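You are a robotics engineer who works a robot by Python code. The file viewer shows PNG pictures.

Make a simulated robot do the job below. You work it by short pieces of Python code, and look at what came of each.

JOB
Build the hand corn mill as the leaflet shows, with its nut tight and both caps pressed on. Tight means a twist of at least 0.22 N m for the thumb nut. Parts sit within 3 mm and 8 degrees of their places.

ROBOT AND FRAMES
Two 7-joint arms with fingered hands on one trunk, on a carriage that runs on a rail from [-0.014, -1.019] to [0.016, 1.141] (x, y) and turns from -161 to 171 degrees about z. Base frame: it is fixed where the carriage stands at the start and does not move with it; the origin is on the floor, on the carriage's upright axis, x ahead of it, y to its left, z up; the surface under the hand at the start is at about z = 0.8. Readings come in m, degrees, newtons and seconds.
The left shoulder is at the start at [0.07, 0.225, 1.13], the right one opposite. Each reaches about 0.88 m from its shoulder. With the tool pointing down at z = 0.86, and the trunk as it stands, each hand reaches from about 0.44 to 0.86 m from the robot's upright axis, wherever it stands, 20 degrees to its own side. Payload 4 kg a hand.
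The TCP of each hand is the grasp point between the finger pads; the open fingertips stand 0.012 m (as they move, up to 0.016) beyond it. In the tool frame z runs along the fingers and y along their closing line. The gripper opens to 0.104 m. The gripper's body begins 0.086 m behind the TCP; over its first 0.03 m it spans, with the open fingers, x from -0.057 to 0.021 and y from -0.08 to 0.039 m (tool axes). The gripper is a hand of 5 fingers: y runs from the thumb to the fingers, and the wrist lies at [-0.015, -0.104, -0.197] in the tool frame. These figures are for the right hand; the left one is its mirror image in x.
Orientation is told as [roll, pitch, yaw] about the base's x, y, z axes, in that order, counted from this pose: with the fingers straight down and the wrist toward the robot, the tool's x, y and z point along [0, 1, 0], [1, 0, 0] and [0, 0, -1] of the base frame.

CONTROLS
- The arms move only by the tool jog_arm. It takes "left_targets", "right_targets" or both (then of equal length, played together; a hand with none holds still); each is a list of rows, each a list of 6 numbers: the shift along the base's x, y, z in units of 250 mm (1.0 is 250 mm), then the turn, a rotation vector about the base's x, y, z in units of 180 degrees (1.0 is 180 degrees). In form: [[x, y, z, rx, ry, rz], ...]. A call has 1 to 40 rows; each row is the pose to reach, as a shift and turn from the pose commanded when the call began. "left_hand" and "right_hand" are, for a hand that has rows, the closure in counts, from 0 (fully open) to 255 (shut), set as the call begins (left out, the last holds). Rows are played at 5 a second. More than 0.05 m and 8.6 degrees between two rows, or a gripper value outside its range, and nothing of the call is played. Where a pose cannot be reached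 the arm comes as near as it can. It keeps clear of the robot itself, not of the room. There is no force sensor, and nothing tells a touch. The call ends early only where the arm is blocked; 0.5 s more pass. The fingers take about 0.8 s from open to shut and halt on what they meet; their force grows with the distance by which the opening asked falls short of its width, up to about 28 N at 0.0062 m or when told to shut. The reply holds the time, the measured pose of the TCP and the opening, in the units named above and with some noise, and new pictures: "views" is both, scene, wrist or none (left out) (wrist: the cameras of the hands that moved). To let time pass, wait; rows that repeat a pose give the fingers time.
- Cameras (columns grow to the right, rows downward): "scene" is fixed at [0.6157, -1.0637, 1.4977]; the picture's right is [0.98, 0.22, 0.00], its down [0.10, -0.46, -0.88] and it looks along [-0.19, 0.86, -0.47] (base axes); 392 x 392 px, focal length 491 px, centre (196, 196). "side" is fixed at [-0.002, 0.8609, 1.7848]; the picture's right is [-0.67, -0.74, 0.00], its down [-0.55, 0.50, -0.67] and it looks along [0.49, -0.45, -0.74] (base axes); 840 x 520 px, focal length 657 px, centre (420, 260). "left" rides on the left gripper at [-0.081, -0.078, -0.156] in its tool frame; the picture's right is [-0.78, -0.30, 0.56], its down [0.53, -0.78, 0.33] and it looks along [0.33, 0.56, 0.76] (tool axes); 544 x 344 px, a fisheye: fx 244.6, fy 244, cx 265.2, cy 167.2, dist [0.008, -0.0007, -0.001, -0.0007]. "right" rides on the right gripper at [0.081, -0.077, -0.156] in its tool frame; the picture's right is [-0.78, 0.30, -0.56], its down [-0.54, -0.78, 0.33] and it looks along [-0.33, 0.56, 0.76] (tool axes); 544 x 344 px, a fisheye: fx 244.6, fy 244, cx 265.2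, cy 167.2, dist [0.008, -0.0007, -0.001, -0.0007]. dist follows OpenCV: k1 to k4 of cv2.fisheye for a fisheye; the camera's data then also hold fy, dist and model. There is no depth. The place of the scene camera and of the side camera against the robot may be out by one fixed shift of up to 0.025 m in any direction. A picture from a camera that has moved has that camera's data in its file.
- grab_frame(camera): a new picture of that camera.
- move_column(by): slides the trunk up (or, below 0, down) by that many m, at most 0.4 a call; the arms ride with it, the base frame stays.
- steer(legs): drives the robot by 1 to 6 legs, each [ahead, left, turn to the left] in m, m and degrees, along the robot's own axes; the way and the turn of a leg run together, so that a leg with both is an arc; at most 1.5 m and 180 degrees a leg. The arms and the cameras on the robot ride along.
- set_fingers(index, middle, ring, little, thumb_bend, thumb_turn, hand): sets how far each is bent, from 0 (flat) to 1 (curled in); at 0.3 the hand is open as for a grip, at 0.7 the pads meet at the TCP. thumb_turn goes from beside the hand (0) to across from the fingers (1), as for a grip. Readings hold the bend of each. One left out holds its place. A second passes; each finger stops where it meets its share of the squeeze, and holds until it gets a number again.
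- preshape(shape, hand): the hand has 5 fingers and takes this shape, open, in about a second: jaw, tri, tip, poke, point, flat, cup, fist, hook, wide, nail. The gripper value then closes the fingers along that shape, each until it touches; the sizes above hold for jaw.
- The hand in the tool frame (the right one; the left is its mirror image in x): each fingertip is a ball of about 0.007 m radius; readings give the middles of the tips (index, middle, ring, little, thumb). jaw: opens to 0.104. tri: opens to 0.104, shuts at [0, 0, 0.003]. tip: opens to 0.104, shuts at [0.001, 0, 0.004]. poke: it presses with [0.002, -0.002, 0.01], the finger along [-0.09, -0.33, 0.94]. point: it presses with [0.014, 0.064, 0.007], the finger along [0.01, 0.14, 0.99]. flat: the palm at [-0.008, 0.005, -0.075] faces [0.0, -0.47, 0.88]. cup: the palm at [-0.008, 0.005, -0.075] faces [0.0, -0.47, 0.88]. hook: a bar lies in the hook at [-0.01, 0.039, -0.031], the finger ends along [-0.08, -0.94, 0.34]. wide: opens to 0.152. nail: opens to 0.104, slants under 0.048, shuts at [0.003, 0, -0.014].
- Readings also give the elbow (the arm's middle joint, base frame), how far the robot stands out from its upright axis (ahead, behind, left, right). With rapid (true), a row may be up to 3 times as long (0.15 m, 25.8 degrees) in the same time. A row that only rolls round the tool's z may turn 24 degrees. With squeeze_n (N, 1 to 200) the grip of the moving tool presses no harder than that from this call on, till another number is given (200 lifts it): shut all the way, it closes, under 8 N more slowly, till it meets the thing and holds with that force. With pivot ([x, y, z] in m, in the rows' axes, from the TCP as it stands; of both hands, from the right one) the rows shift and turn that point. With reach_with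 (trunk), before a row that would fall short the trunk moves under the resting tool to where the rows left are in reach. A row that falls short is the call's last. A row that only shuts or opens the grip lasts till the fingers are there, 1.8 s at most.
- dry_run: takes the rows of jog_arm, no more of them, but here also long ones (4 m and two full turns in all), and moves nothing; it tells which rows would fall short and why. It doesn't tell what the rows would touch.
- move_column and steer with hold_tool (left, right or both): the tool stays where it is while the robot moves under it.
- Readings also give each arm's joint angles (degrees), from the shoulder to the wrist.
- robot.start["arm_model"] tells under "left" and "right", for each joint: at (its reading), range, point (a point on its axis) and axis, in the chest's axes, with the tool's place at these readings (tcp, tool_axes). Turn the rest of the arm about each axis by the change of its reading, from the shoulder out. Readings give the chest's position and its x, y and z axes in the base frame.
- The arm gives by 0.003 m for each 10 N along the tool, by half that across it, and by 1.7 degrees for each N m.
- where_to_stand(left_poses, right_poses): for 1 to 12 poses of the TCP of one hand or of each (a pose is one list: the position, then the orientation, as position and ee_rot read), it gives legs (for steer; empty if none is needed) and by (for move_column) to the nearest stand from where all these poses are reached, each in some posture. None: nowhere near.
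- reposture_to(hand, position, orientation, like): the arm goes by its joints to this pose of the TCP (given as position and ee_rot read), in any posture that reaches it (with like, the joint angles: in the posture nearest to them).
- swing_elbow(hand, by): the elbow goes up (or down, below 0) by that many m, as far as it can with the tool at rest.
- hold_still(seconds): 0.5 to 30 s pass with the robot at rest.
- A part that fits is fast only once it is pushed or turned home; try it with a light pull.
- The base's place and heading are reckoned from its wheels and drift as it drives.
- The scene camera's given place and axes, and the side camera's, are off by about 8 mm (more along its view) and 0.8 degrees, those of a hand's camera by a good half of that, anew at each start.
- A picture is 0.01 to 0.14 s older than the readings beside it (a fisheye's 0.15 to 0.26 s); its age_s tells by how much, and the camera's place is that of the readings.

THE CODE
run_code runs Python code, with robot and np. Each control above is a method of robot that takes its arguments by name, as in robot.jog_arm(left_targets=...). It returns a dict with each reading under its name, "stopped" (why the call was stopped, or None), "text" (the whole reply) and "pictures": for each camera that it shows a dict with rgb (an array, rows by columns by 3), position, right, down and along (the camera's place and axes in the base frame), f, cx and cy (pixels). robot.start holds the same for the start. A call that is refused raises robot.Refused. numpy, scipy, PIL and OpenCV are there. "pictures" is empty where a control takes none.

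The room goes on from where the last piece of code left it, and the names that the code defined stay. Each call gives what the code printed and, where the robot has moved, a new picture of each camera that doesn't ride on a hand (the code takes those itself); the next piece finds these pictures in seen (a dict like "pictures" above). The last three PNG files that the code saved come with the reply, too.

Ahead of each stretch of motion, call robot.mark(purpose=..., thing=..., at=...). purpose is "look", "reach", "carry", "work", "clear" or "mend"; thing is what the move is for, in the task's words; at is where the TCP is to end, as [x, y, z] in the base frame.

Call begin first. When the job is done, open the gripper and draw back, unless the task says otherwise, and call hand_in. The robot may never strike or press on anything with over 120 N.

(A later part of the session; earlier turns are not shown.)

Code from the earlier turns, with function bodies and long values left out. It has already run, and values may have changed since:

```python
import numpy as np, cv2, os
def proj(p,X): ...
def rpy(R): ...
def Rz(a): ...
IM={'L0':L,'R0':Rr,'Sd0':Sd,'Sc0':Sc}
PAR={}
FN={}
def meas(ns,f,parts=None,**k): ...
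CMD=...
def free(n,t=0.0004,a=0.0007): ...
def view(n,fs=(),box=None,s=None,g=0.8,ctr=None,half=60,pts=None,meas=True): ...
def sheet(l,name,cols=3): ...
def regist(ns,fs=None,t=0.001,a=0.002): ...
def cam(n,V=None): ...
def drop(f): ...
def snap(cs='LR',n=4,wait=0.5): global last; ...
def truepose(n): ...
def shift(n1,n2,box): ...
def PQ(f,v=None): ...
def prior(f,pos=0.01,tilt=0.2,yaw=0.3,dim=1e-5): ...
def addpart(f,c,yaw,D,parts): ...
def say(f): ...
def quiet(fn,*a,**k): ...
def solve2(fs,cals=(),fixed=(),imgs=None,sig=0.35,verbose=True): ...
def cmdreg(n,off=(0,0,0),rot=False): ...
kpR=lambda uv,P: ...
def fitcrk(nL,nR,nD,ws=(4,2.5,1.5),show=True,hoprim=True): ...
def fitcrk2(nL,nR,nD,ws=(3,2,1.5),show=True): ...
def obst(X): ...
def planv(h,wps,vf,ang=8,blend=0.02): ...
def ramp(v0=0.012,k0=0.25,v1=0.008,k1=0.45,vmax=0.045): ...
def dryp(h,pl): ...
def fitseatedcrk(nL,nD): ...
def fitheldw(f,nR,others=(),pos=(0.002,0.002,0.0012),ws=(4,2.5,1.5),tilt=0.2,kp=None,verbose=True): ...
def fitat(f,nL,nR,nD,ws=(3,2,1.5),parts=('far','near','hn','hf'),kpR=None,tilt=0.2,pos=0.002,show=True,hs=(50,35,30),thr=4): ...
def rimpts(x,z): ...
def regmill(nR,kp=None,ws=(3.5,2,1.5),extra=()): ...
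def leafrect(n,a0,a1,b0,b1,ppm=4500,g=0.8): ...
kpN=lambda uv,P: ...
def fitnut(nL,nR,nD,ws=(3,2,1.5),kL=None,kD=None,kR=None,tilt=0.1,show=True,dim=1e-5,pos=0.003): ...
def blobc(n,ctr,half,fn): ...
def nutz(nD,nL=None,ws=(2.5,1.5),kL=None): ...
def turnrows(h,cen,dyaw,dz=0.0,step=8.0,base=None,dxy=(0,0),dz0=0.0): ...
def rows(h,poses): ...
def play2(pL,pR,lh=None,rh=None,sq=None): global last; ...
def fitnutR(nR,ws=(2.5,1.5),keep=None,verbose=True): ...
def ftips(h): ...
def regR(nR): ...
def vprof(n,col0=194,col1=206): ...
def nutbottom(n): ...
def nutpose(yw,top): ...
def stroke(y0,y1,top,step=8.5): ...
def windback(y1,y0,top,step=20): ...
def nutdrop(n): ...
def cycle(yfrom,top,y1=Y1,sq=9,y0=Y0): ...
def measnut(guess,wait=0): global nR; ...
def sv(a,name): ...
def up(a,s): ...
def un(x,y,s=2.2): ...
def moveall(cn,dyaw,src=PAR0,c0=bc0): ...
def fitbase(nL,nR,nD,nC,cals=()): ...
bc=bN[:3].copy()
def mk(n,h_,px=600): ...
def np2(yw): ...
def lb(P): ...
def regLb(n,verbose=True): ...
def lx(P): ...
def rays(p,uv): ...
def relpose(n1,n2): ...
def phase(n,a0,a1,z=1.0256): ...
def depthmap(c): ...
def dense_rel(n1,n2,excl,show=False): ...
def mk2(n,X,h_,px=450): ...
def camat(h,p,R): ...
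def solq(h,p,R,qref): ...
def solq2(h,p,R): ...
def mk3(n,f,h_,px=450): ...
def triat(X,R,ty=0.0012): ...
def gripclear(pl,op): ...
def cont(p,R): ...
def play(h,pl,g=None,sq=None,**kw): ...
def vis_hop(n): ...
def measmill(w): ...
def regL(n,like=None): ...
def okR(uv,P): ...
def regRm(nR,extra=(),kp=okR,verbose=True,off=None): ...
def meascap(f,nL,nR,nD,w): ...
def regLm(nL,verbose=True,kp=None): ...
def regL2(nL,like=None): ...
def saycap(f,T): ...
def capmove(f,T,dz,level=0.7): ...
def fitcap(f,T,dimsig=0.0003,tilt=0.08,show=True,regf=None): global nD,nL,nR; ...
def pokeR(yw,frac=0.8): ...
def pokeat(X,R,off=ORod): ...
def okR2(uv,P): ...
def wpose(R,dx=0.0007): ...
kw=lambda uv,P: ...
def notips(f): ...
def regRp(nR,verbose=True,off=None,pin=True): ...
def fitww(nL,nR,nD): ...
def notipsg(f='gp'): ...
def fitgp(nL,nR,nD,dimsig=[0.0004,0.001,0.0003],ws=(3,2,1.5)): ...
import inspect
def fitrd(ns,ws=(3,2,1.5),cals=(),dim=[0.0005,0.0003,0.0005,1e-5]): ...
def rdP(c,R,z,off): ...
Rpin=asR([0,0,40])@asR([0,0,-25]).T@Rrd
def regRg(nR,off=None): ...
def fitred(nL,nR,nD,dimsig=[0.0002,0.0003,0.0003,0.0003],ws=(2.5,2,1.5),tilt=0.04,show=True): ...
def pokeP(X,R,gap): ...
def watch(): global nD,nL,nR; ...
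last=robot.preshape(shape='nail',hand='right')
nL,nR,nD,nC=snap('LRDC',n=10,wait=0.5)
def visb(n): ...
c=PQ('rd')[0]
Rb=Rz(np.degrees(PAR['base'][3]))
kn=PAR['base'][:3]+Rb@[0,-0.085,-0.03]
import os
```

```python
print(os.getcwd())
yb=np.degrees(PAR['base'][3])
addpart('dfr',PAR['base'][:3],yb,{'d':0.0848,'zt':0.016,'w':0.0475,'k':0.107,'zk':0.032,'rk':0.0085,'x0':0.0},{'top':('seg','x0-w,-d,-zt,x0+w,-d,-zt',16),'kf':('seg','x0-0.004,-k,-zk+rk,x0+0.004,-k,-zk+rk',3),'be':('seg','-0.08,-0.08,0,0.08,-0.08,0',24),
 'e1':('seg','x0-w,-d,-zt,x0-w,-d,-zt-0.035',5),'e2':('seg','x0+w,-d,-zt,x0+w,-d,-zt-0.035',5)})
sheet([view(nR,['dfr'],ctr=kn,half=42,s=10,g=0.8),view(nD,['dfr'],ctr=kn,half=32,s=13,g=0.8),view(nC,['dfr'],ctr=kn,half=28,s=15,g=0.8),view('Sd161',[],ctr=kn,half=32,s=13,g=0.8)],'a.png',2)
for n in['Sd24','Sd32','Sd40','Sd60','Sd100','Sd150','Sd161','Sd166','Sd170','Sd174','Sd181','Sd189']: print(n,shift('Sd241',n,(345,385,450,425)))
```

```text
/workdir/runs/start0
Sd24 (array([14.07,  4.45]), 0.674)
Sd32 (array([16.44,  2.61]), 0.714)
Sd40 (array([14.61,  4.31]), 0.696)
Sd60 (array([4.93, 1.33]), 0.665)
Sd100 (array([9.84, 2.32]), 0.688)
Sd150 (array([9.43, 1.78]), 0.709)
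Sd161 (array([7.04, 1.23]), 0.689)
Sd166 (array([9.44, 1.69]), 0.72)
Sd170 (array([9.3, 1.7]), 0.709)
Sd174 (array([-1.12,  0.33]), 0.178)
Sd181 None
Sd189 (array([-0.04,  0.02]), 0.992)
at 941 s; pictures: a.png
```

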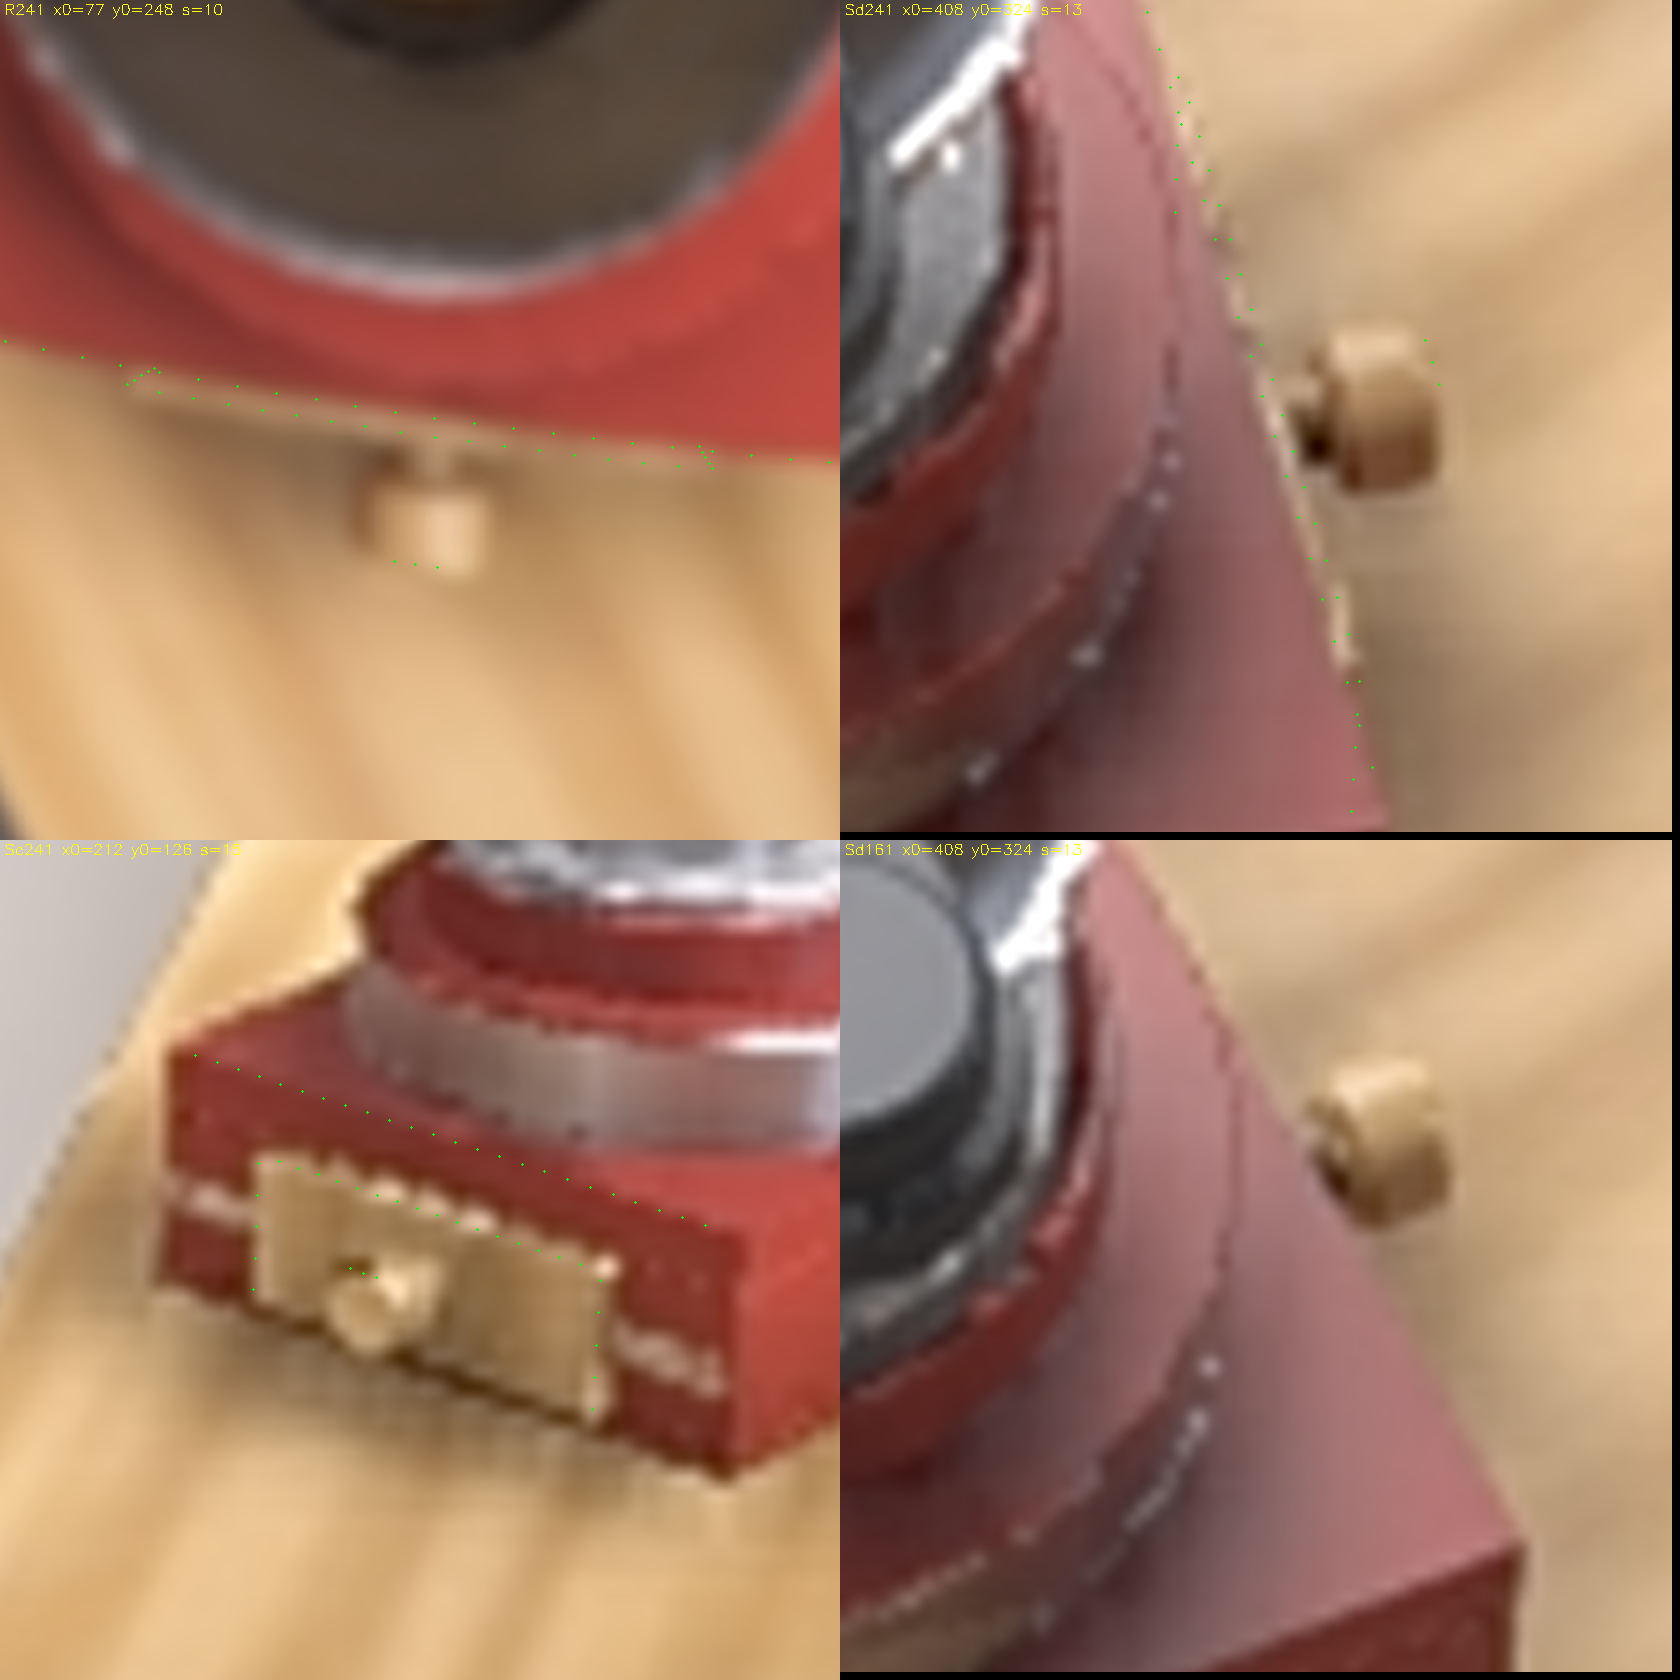

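View /workdir/runs/start0/leaf.png

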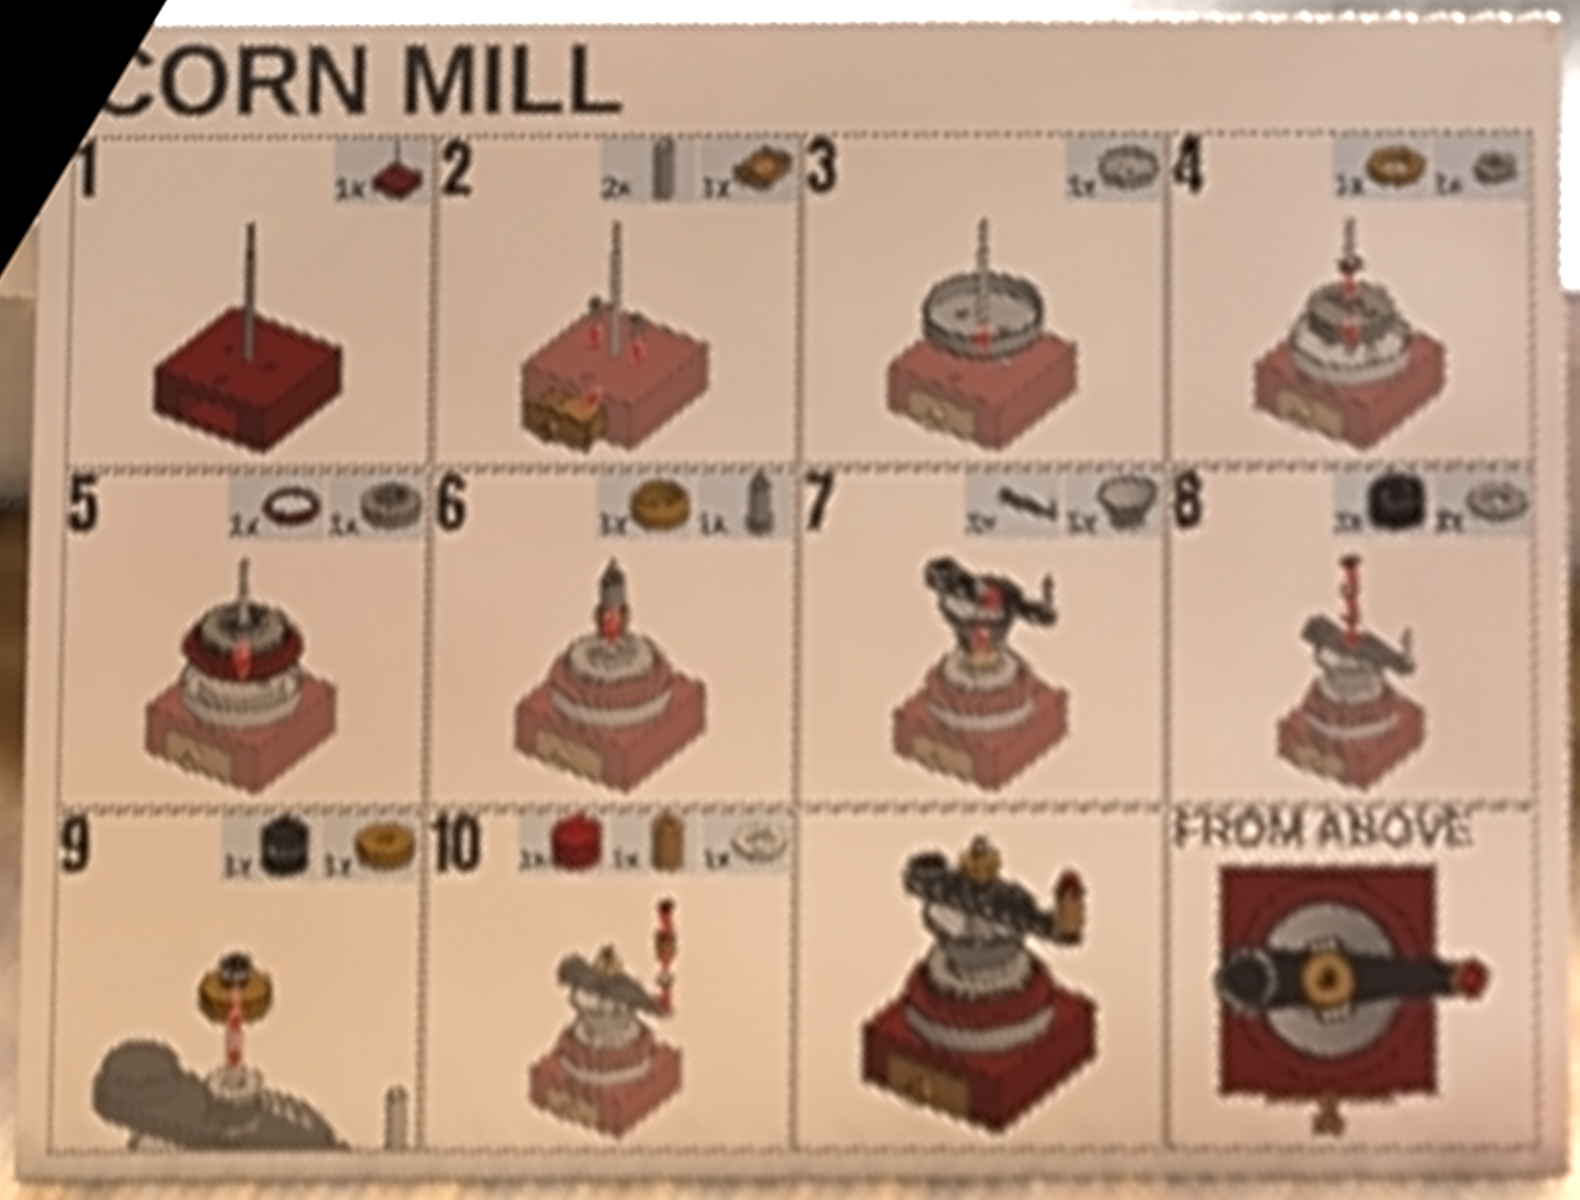

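```python
def crankang(nR,nD=None):
    # rectify at the base top and at the crank top from the same picture
    b0=PAR['base'].copy()
    addpart('bsq',b0[:3],np.degrees(b0[3]),{'a':0.08},{k:('seg',e,16) for k,e in {'s':'-a,-a,0,a,-a,0','n':'-a,a,0,a,a,0','e':'a,-a,0,a,a,0','w':'-a,-a,0,-a,a,0'}.items()})
    prior('bsq',[0.003,0.003,1e-5],1e-5,0.1,0.001)
    vb=visb(nR)
    for w in(2.5,1.5):
        drop('bsq'); meas([nR],'bsq',None,w=w,thr=3,keep=lambda uv,P: vb(uv,P) and not (lb(P)[1]<-0.07 and abs(lb(P)[0])<0.052)); solve2(['bsq'],[],imgs=[nR],verbose=(w==1.5))
    say('bsq')
    c0=PAR['crk'].copy(); PAR['crk'][3:5]=0; PAR['crk'][:3]=[0.4797,0.4924,0.9897]; prior('crk',[0.002,0.002,1e-5],1e-4,0.1,[1e-5,1e-5,0.001,0.001,1e-5,0.0005,1e-5,1e-5,1e-5,1e-5])
    for w in(3,2,1.5):
        drop('crk'); meas([nR],'crk',['e1','e2'],w=w,thr=3,keep=lambda uv,P: 0.058<lx(P)[0]<0.09); meas([nR],'crk',['cw'],w=w,thr=3,keep=lambda uv,P: lx(P)[0]<-0.055); solve2(['crk'],[],imgs=[nR],verbose=(w==1.5))
    say('crk'); return np.degrees(PAR['crk'][5]-PAR['bsq'][5])
print('crank - base',crankang(nR))
c=PQ('rd')[0]; print('cap in base axes',np.round((c-PQ('bsq')[0])@PQ('bsq')[1]*1000,1))
for n in['L189','L205','L226','L233','L238']: print(n,'nut facets',shift(n,nL,(420,178,460,203)))
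sheet([view('L189',[],box=(400,140,475,230),s=9,g=0.8),view(nL,[],box=(400,140,475,230),s=9,g=0.8)],'a.png',2)
sheet([view(nR,['bsq','crk'],box=(40,165,250,315),s=7,g=0.8)],'b.png',1)
```

```text
bsq [ 480.   492.3  864.3   -0.    -0.  -513.4] +- [0.2 0.2 0.  0.  0.  2.4]
{('R241', 'bsq'): (23, 0.08)}
bsq c [0.48   0.4923 0.8643] from rod mm [0.3 0.4] axis deg [-0.  0.] yaw -29.4 {'a': np.float64(79.9)}
crk [ 480.3  493.8  989.7    0.     0.  -492.9] +- [0.4 0.3 0.  0.1 0.1 2.9]
{('R241', 'crk'): (15, 0.06)}
crk c [0.4803 0.4938 0.9897] from rod mm [0.7 1.8] axis deg [ 0. -0.] yaw -28.2 {'Lp': np.float64(106.4), 'Lc': np.float64(59.7), 'w0': np.float64(24.0), 'w1': np.float64(12.0), 't': np.float64(9.4), 'rc': np.float64(19.9), 'hc': np.float64(12.4), 'rp': np.float64(5.2), 'hp': np.float64(51.6), 'a': np.float64(8.3)}
crank - base 1.1784859038186961
cap in base axes [104.7   4.2 187.5]
L189 nut facets (array([ 0.38, -0.12]), 0.817)
L205 nut facets (array([ 0.01, -0.07]), 0.977)
L226 nut facets (array([ 0.05, -0.07]), 0.981)
L233 nut facets (array([-0.1 ,  0.08]), 0.925)
L238 nut facets (array([ 0.08, -0.01]), 0.988)
at 941 s; pictures: a.png, b.png
```

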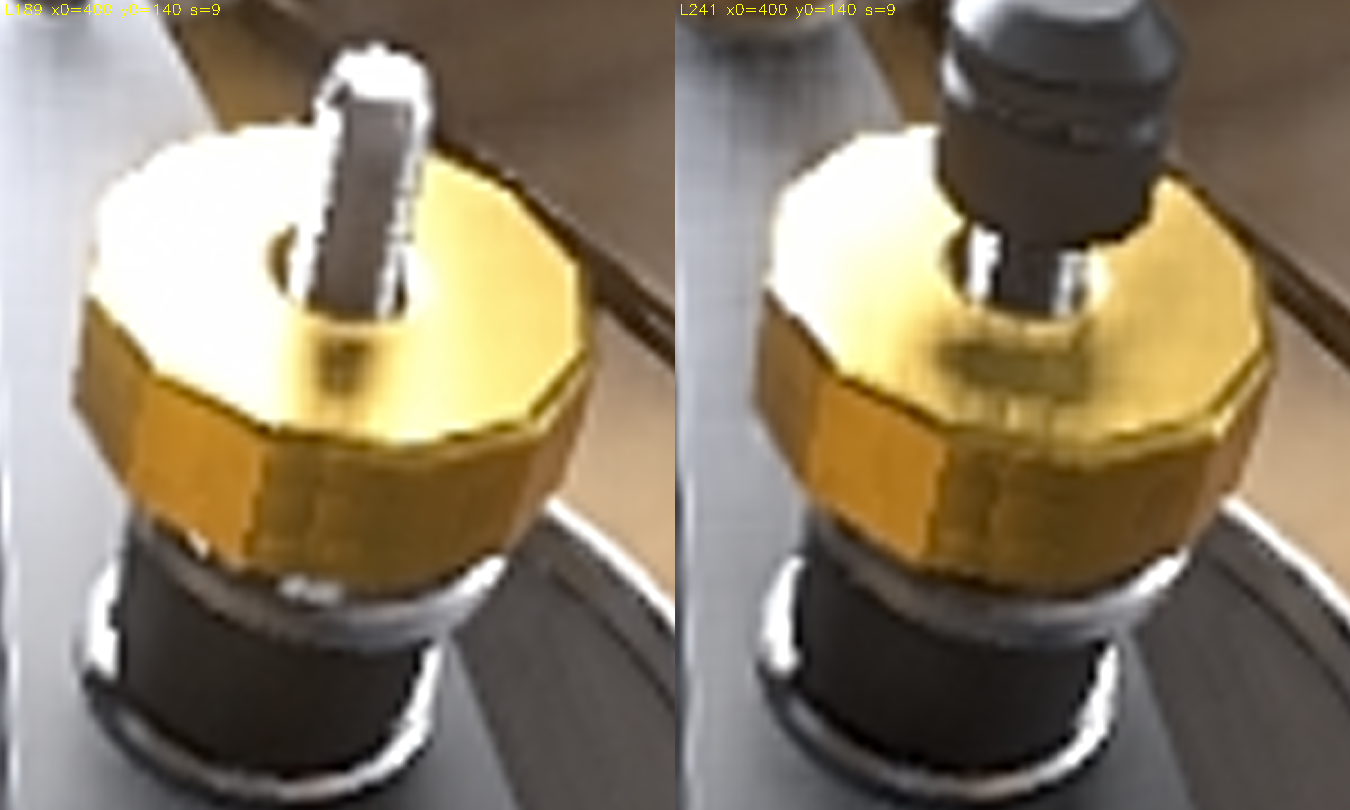

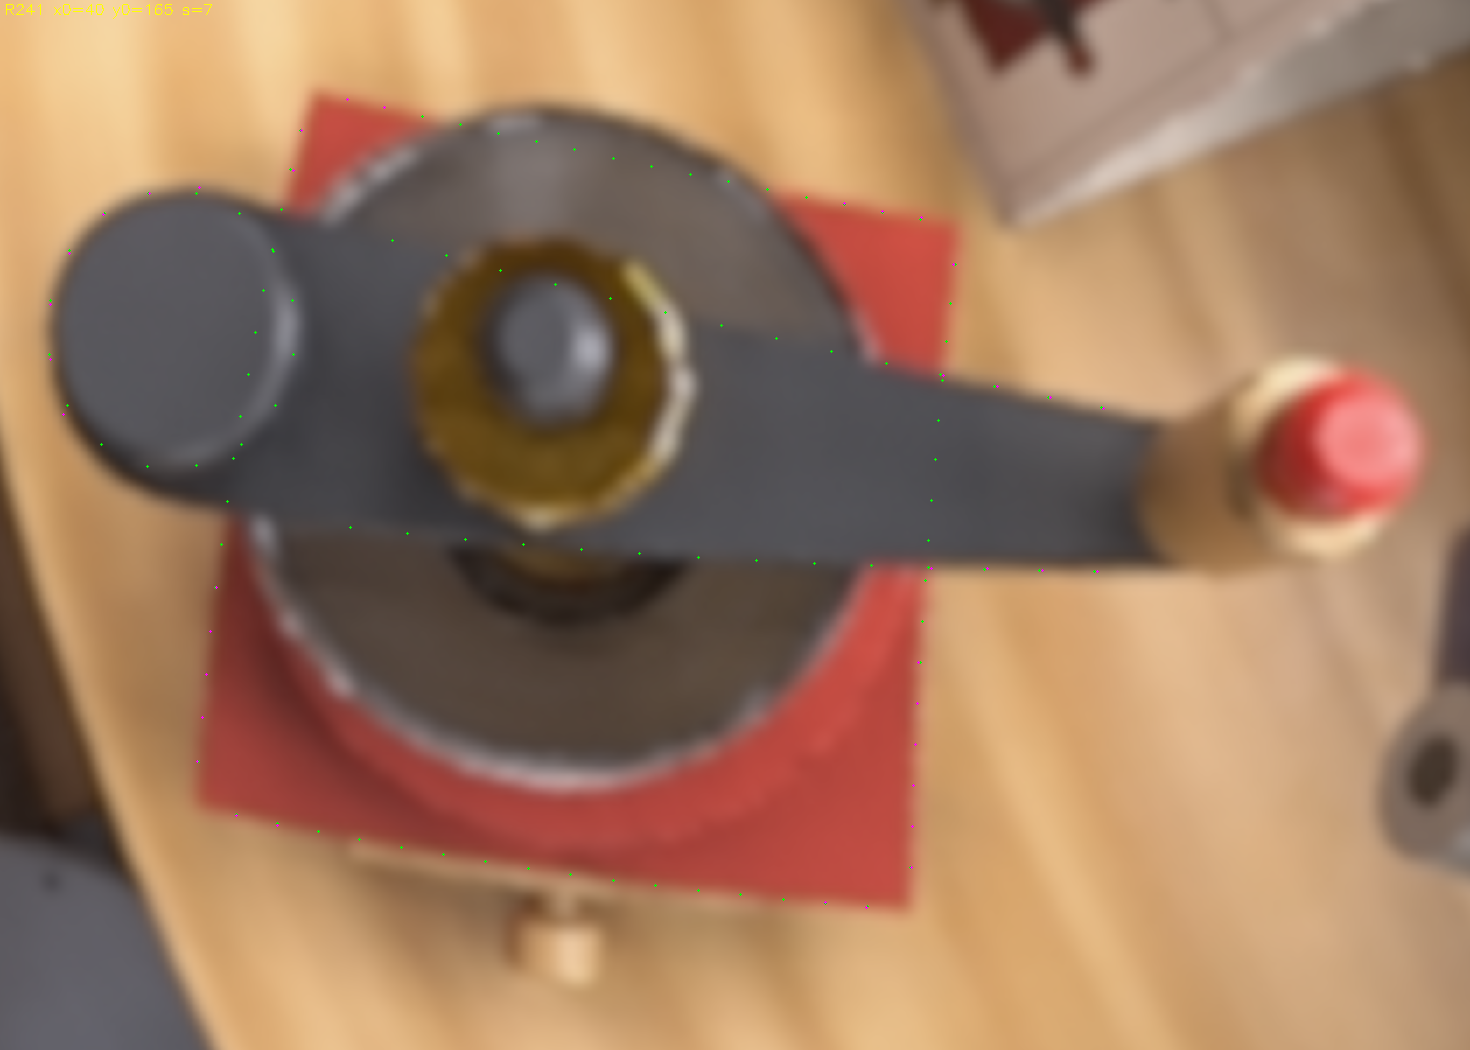

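```python
print(ftips('right'))
c=PQ('rd')[0].copy(); t_=PQ('bsq')[1][:,1]; ft=np.array([0.0015,0.029,-0.014])
pn=c+0.021*t_-Rpin@ft+[-0.0012,-0.0007,0]; pn[2]=1.0268; pe=pn-0.0082*t_
print(pn,pe,'cap in tool at start',np.round((c-(pn-[-0.0012,-0.0007,0]))@Rpin*1000,1),'at end',np.round((c-0.003*t_-(pe-[-0.0012,-0.0007,0]))@Rpin*1000,1))
plN=planv('right',[(pn+[0,0,0.03],Rpin),(pn,Rpin)],ramp(0.012,0.1,0.005,0.35,0.016),blend=0.008)
plP=[(pn+(pe-pn)*k/3,Rpin) for k in(1,2,3)]
ok=dryp('right',plN+plP)
```

```text
[[1.0, 29.0, -13.7], [-8.2, -3.7, -47.4], [1.0, -29.2, -14.2]]
[0.5605 0.4431 1.0268] [0.5565 0.436  1.0268] cap in tool at start [ -5.1   9.3 -25.4] at end [ -3.3  14.2 -25.3]
9 rows: every row is in reach
right
at 941 s; pictures: scene, side
```

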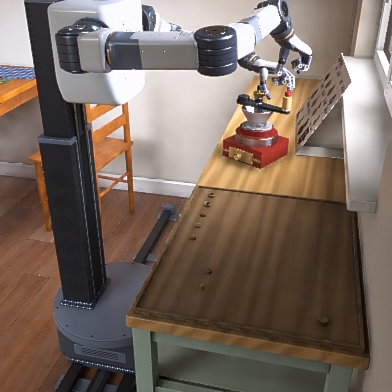

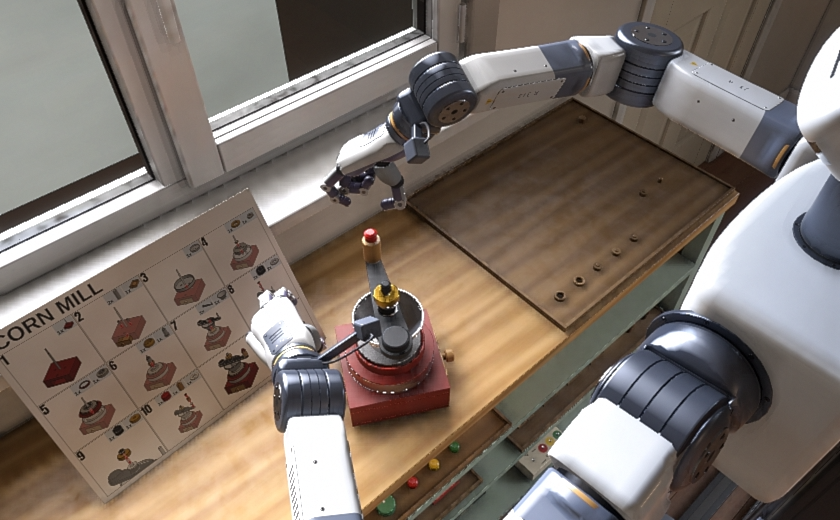

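```python
ty=Rpin@[0,1,0]; ty[2]=0; u_=t_+ty/np.linalg.norm(ty); u_/=np.linalg.norm(u_)
pn=c+0.0158*u_+0.005*t_-Rpin@ft+[-0.0012,-0.0007,0]; pn[2]=1.0268; pe=pn-0.0082*t_
plN=planv('right',[(pn+[0,0,0.03],Rpin),(pn,Rpin)],ramp(0.012,0.1,0.005,0.35,0.016),blend=0.008)
plP=[(pn+(pe-pn)*k/3,Rpin) for k in(1,2,3)]
robot.mark(purpose='work',thing='crank handle',at=list(np.round(pe,4)))
r=play('right',plN+plP)
nL,nR,nD=snap('LRD',n=6,wait=0.5)
def rel(nL):
    for nm,bx in(('grip',(394,105,426,140)),('blackcap',(428,130,460,165)),('nut',(420,178,460,203)),('cw',(410,245,485,335)),('base',(315,235,365,340))):
        print(nm,shift('L241',nL,bx),end='; ')
rel(nL); print('D',shift('Sd241',nD,(360,246,384,262)))
print('px per mm',(proj(cam('L241'),c-0.001*t_-[0,0,0.035])-proj(cam('L241'),c-[0,0,0.035])))
sheet([view('L241',[],box=(377,59,447,129),s=11,g=0.8),view(nL,[],box=(377,59,447,129),s=11,g=0.8)],'a.png',2)
```

```text
t 943.4 right pos [0.5599, 0.4349, 1.0256] err mm [ 1.2  0.7 -1.2] rot [4.1, -0.1, 40.1] open 0.0441 q [87.1, 7.1, -85.9, 85.4, -114.8, 62.6, -135.8]
L242 tcp from cam [0.5376 0.6041 0.9928] [-27.81 -23.54   3.74] minus cmd mm [ 2.2  0.4 -0.9]
R242 tcp from cam [0.5601 0.4354 1.0266] [ 4.2  -0.   40.12] minus cmd mm [ 1.4  1.2 -0.2]
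grip (array([1.02, 0.18]), 0.972); blackcap (array([0.48, 0.  ]), 0.903); nut (array([0.45, 0.1 ]), 0.721); cw (array([0.17, 0.24]), 0.972); base (array([ 0.29, -0.36]), 0.982); D (array([0.7 , 0.07]), 0.964)
px per mm [[0.9421 0.004 ]]
at 944 s; pictures: scene, side, a.png
```

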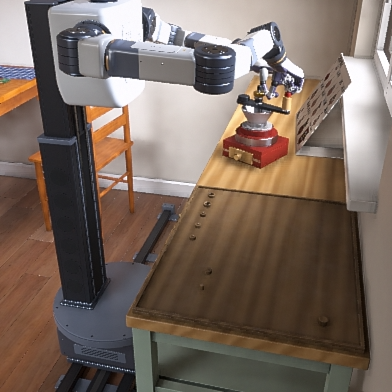

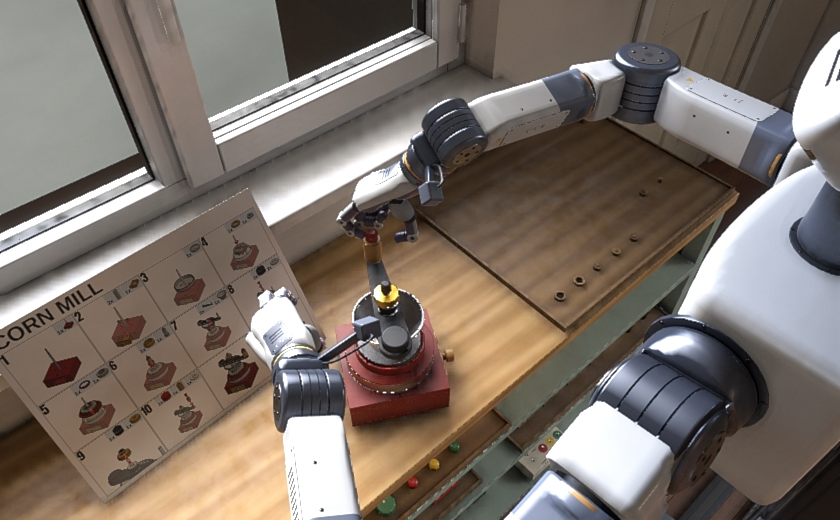

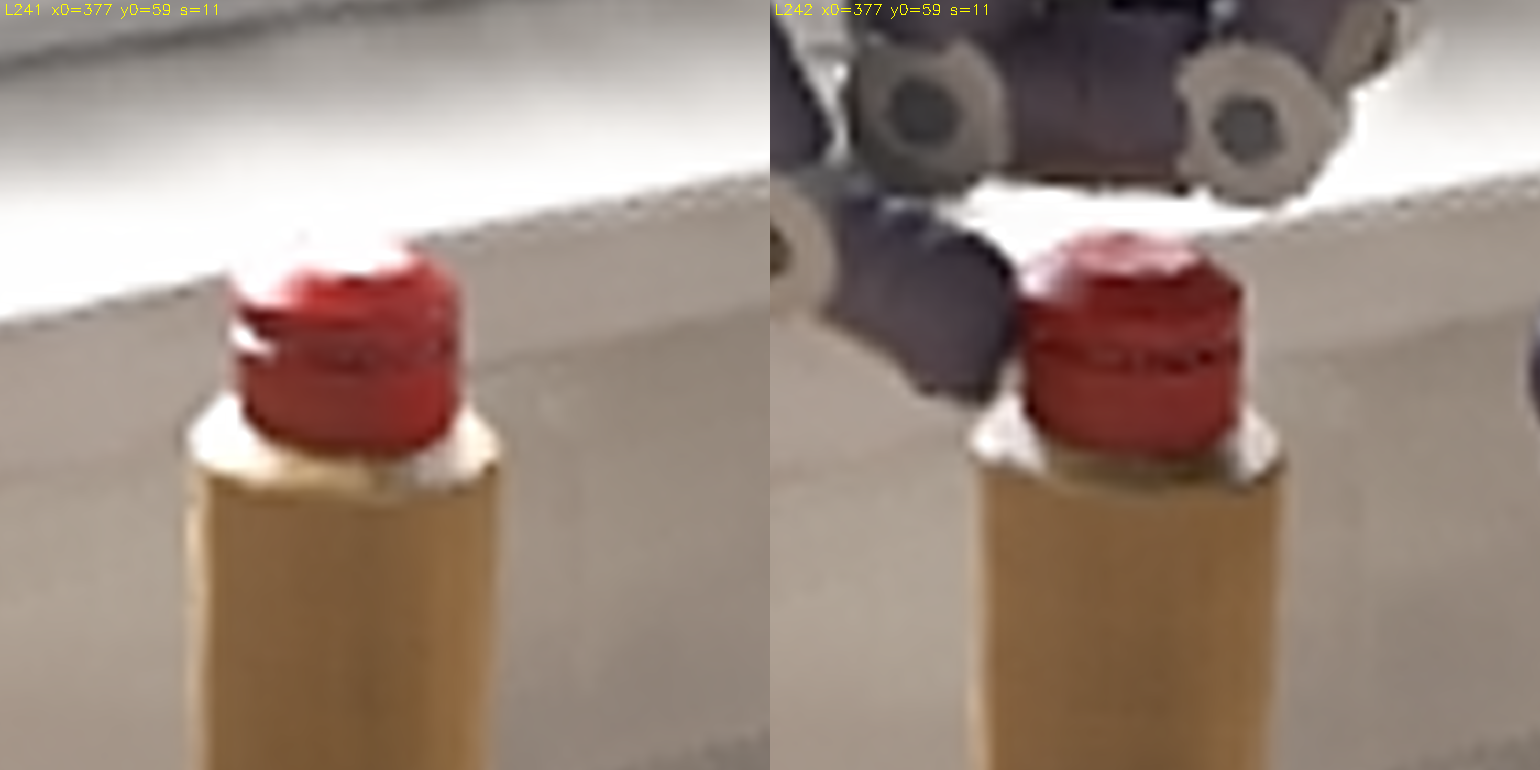

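```python
for nm,bx in(('sill',(215,85,290,125)),('leaf',(255,195,325,250)),('hop',(350,185,400,260)),('basecorner',(328,228,356,260)),('baseedge',(310,280,345,340)),('bench',(470,215,510,260))): print(nm,shift('L241',nL,bx))
for nm,bx in(('base near',(345,385,450,425)),('cornerL',(343,400,365,430)),('cornerR',(438,380,458,412)),('knob',(438,344,460,366)),('nut',(372,280,402,312)),('cw',(378,322,416,356)),('cap',(360,226,384,246))): print('D',nm,shift('Sd241',nD,bx))
print(ftips('right'),last['right_position'],CMD['right'][0])
```

```text
sill (array([ 0.1 , -0.11]), 0.988)
leaf (array([ 0.1 , -0.05]), 0.996)
hop (array([ 0.29, -0.03]), 0.943)
basecorner (array([ 0.15, -0.75]), 0.908)
baseedge (array([ 0.2 , -0.18]), 0.985)
bench (array([0.39, 0.34]), 0.963)
D base near (array([-0.07, -0.01]), 0.997)
D cornerL (array([-0.24,  0.01]), 0.994)
D cornerR (array([-0.07, -0.01]), 0.997)
D knob (array([-0.02, -0.05]), 0.985)
D nut (array([0.34, 0.14]), 0.751)
D cw (array([-0.19,  0.18]), 0.966)
D cap (array([0.79, 0.21]), 0.486)
[[1.2, 29.6, -14.4], [-8.2, -3.7, -47.4], [1.0, -29.2, -14.2]] [0.5599, 0.4349, 1.0257] [0.5587 0.4342 1.0268]
at 944 s; pictures: none, as the robot has not moved
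```

```python
for n in('L239','L240'): print(n,'blackcap',shift('L238',n,(428,130,460,165)),'grip',shift('L238',n,(394,105,426,140)))
p,R=CMD['right']
r=play('right',[(p-0.0013*t_,R),(p-0.0025*t_,R)])
nL,nR,nD=snap('LRD',n=6,wait=0.5); rel(nL); print()
for nm,bx in(('base near',(345,385,450,425)),('cornerL',(343,400,365,430)),('cornerR',(438,380,458,412)),('knob',(438,344,460,366)),('nut',(372,280,402,312)),('cw',(378,322,416,356)),('grip',(360,246,384,262))): print('D',nm,shift('Sd241',nD,bx))
print(ftips('right'))
```

```text
L239 blackcap (array([ 0.42, -0.05]), 0.926) grip (array([ 1.72, -0.4 ]), 0.982)
L240 blackcap (array([0.35, 0.05]), 0.946) grip (array([ 2.23, -0.73]), 0.979)
t 944.6 right pos [0.5588, 0.4323, 1.0272] err mm [1.3 0.3 0.4] rot [4.1, -0.1, 40.2] open 0.0431 q [87.1, 7.5, -85.9, 86.0, -114.8, 62.6, -135.8]
L243 tcp from cam [0.5376 0.6042 0.9927] [-27.82 -23.54   3.74] minus cmd mm [ 2.2  0.5 -1. ]
R243 tcp from cam [0.5595 0.4319 1.0278] [ 4.01 -0.03 40.21] minus cmd mm [ 2.  -0.1  1. ]
grip (array([ 3.35, -0.58]), 0.958); blackcap (array([ 0.57, -0.16]), 0.863); nut (array([ 0.57, -0.02]), 0.723); cw (array([-0.62,  0.98]), 0.922); base (array([ 0.39, -0.53]), 0.979); 
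D base near (array([-0.05, -0.01]), 0.997)
D cornerL (array([-0.23, -0.  ]), 0.993)
D cornerR (array([-0.04,  0.03]), 0.998)
D knob (array([-0.04,  0.  ]), 0.995)
D nut (array([0.41, 0.09]), 0.737)
D cw (array([-0.63,  0.45]), 0.943)
D grip (array([ 2.33, -0.79]), 0.955)
[[0.7, 29.4, -12.9], [-8.2, -3.7, -47.4], [1.0, -29.2, -14.2]]
at 945 s; pictures: scene, side
```

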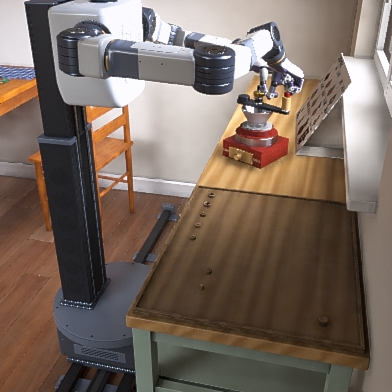

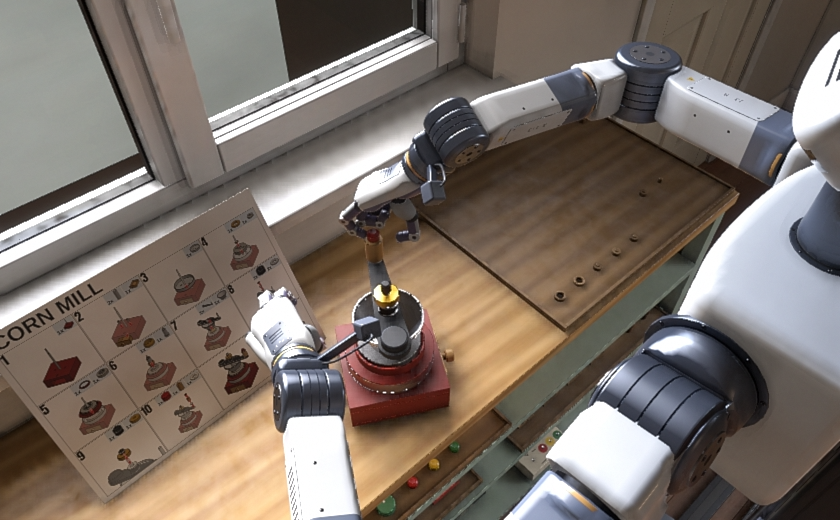

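```python
p,R=CMD['right']; pu=np.array([0.572,0.441,1.095])
robot.mark(purpose='clear',thing='corn mill',at=list(pu))
r=play('right',planv('right',[(p+0.005*t_+[0,0,0.004],R),(p+0.007*t_+[0,0,0.035],R),(pu,R)],ramp(0.005,0.4,0.012,0.4,0.02),blend=0.004))
nL,nR,nD,nC=snap('LRDC',n=10,wait=0.5); rel(nL); print(); regL2(nL)
cmdreg(nR,[-0.0015,-0.0007,0.0]); free(nR,0.003,0.005)
for w in(4,2.5,1.5):
    meas([nR],'base',['F','Rt','B','Lf'],w=w,thr=3,keep=visb(nR)); meas([nR],'nt',['top'],w=w,thr=3); meas([nR],'bk',['ftop'],w=min(w,2),thr=2)
    quiet(regist,[nR],['nt','bk','base'],0.003,0.005)
print('cmd-true',np.round((IM[nR]['cmd'][0]-truepose(nR)[0])*1000,1))
PAR['crk'][5]-=np.radians(1.6); print('crank - base',crankang(nR))
PAR['rd'][:3]-=0.0033*t_; prior('rd',[0.004,0.004,0.001],0.01,1e-5,1e-5)
for w in(3,2,1.5):
    drop('rd'); meas([nL],'rd',['near','gr','sil'],w=min(w,2),thr=2); meas([nR],'rd',['shf','near'],w=w,thr=2)
    solve2(['rd'],[],imgs=[nL,nR],verbose=False)
say('rd'); print('cap in base axes',np.round((PQ('rd')[0]-PQ('bsq')[0])@PQ('bsq')[1]*1000,1))
prior('rimc',[0.004,0.004,1e-5],1e-5,1e-5,0.002)
for w in(2,1.5):
    drop('rimc'); meas([nR],'rimc',['c'],w=w,thr=3,keep=vis_hop(nR)); solve2(['rimc'],[],imgs=[nR],verbose=False)
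say('rimc')
sheet([view(nL,[],box=(330,60,510,300),s=4,g=0.8),view(nR,['bsq'],box=(40,150,250,320),s=4,g=0.8),view('L241',[],box=(400,120,475,230),s=7,g=0.8),view(nL,[],box=(400,120,475,230),s=7,g=0.8)],'a.png',2)
```

```text
t 946.7 right pos [0.5725, 0.4387, 1.0948] err mm [ 0.5 -2.3 -0.2] rot [4.1, 0.0, 40.1] open 0.0433 q [93.0, 5.1, -81.7, 80.4, -107.8, 66.8, -140.5]
L244 tcp from cam [0.5375 0.604  0.9929] [-27.8  -23.55   3.74] minus cmd mm [ 2.1  0.2 -0.7]
R244 tcp from cam [0.5733 0.4388 1.0951] [ 4.05 -0.07 40.15] minus cmd mm [ 1.3 -2.2  0.1]
grip (array([ 4.15, -0.5 ]), 0.97); blackcap (array([0.06, 0.07]), 0.996); nut (array([0.2, 0.1]), 0.946); cw (array([-1.83,  2.05]), 0.913); base (array([ 0.04, -0.14]), 0.988); 
L244 moved [-0.84 -0.73  2.85  3.94  4.72  2.48] 5
cmd-true [-1.5  0.3 -0.9]
bsq [ 480.1  492.3  864.3   -0.    -0.  -512.9] +- [0.2 0.2 0.  0.  0.  2.4]
{('R244', 'bsq'): (23, 0.1)}
bsq c [0.4801 0.4923 0.8643] from rod mm [0.5 0.4] axis deg [-0.  0.] yaw -29.4 {'a': np.float64(80.0)}
crk [ 480.8  493.7  989.7    0.     0.  -530.6] +- [0.4 0.4 0.  0.1 0.1 2.9]
{('R244', 'crk'): (15, 0.07)}
crk c [0.4808 0.4937 0.9897] from rod mm [1.2 1.8] axis deg [ 0. -0.] yaw -30.4 {'Lp': np.float64(106.4), 'Lc': np.float64(59.7), 'w0': np.float64(24.2), 'w1': np.float64(12.0), 't': np.float64(9.4), 'rc': np.float64(20.3), 'hc': np.float64(12.4), 'rp': np.float64(5.2), 'hp': np.float64(51.6), 'a': np.float64(8.3)}
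crank - base -1.0165251288380364
rd c [0.5712 0.4408 1.053 ] from rod mm [ 91.6 -51.1] axis deg [-1.   1.2] yaw -0.0 {'r': np.float64(9.4), 'h': np.float64(15.7), 'rt': np.float64(6.2), 'g': np.float64(7.6)}
cap in base axes [104.7  -0.1 188.7]
rimc c [0.4797 0.493  0.973 ] from rod mm [0.  1.1] axis deg [-0.  0.] yaw -0.0 {'r': np.float64(55.3)}
at 947 s; pictures: scene, side, a.png
```

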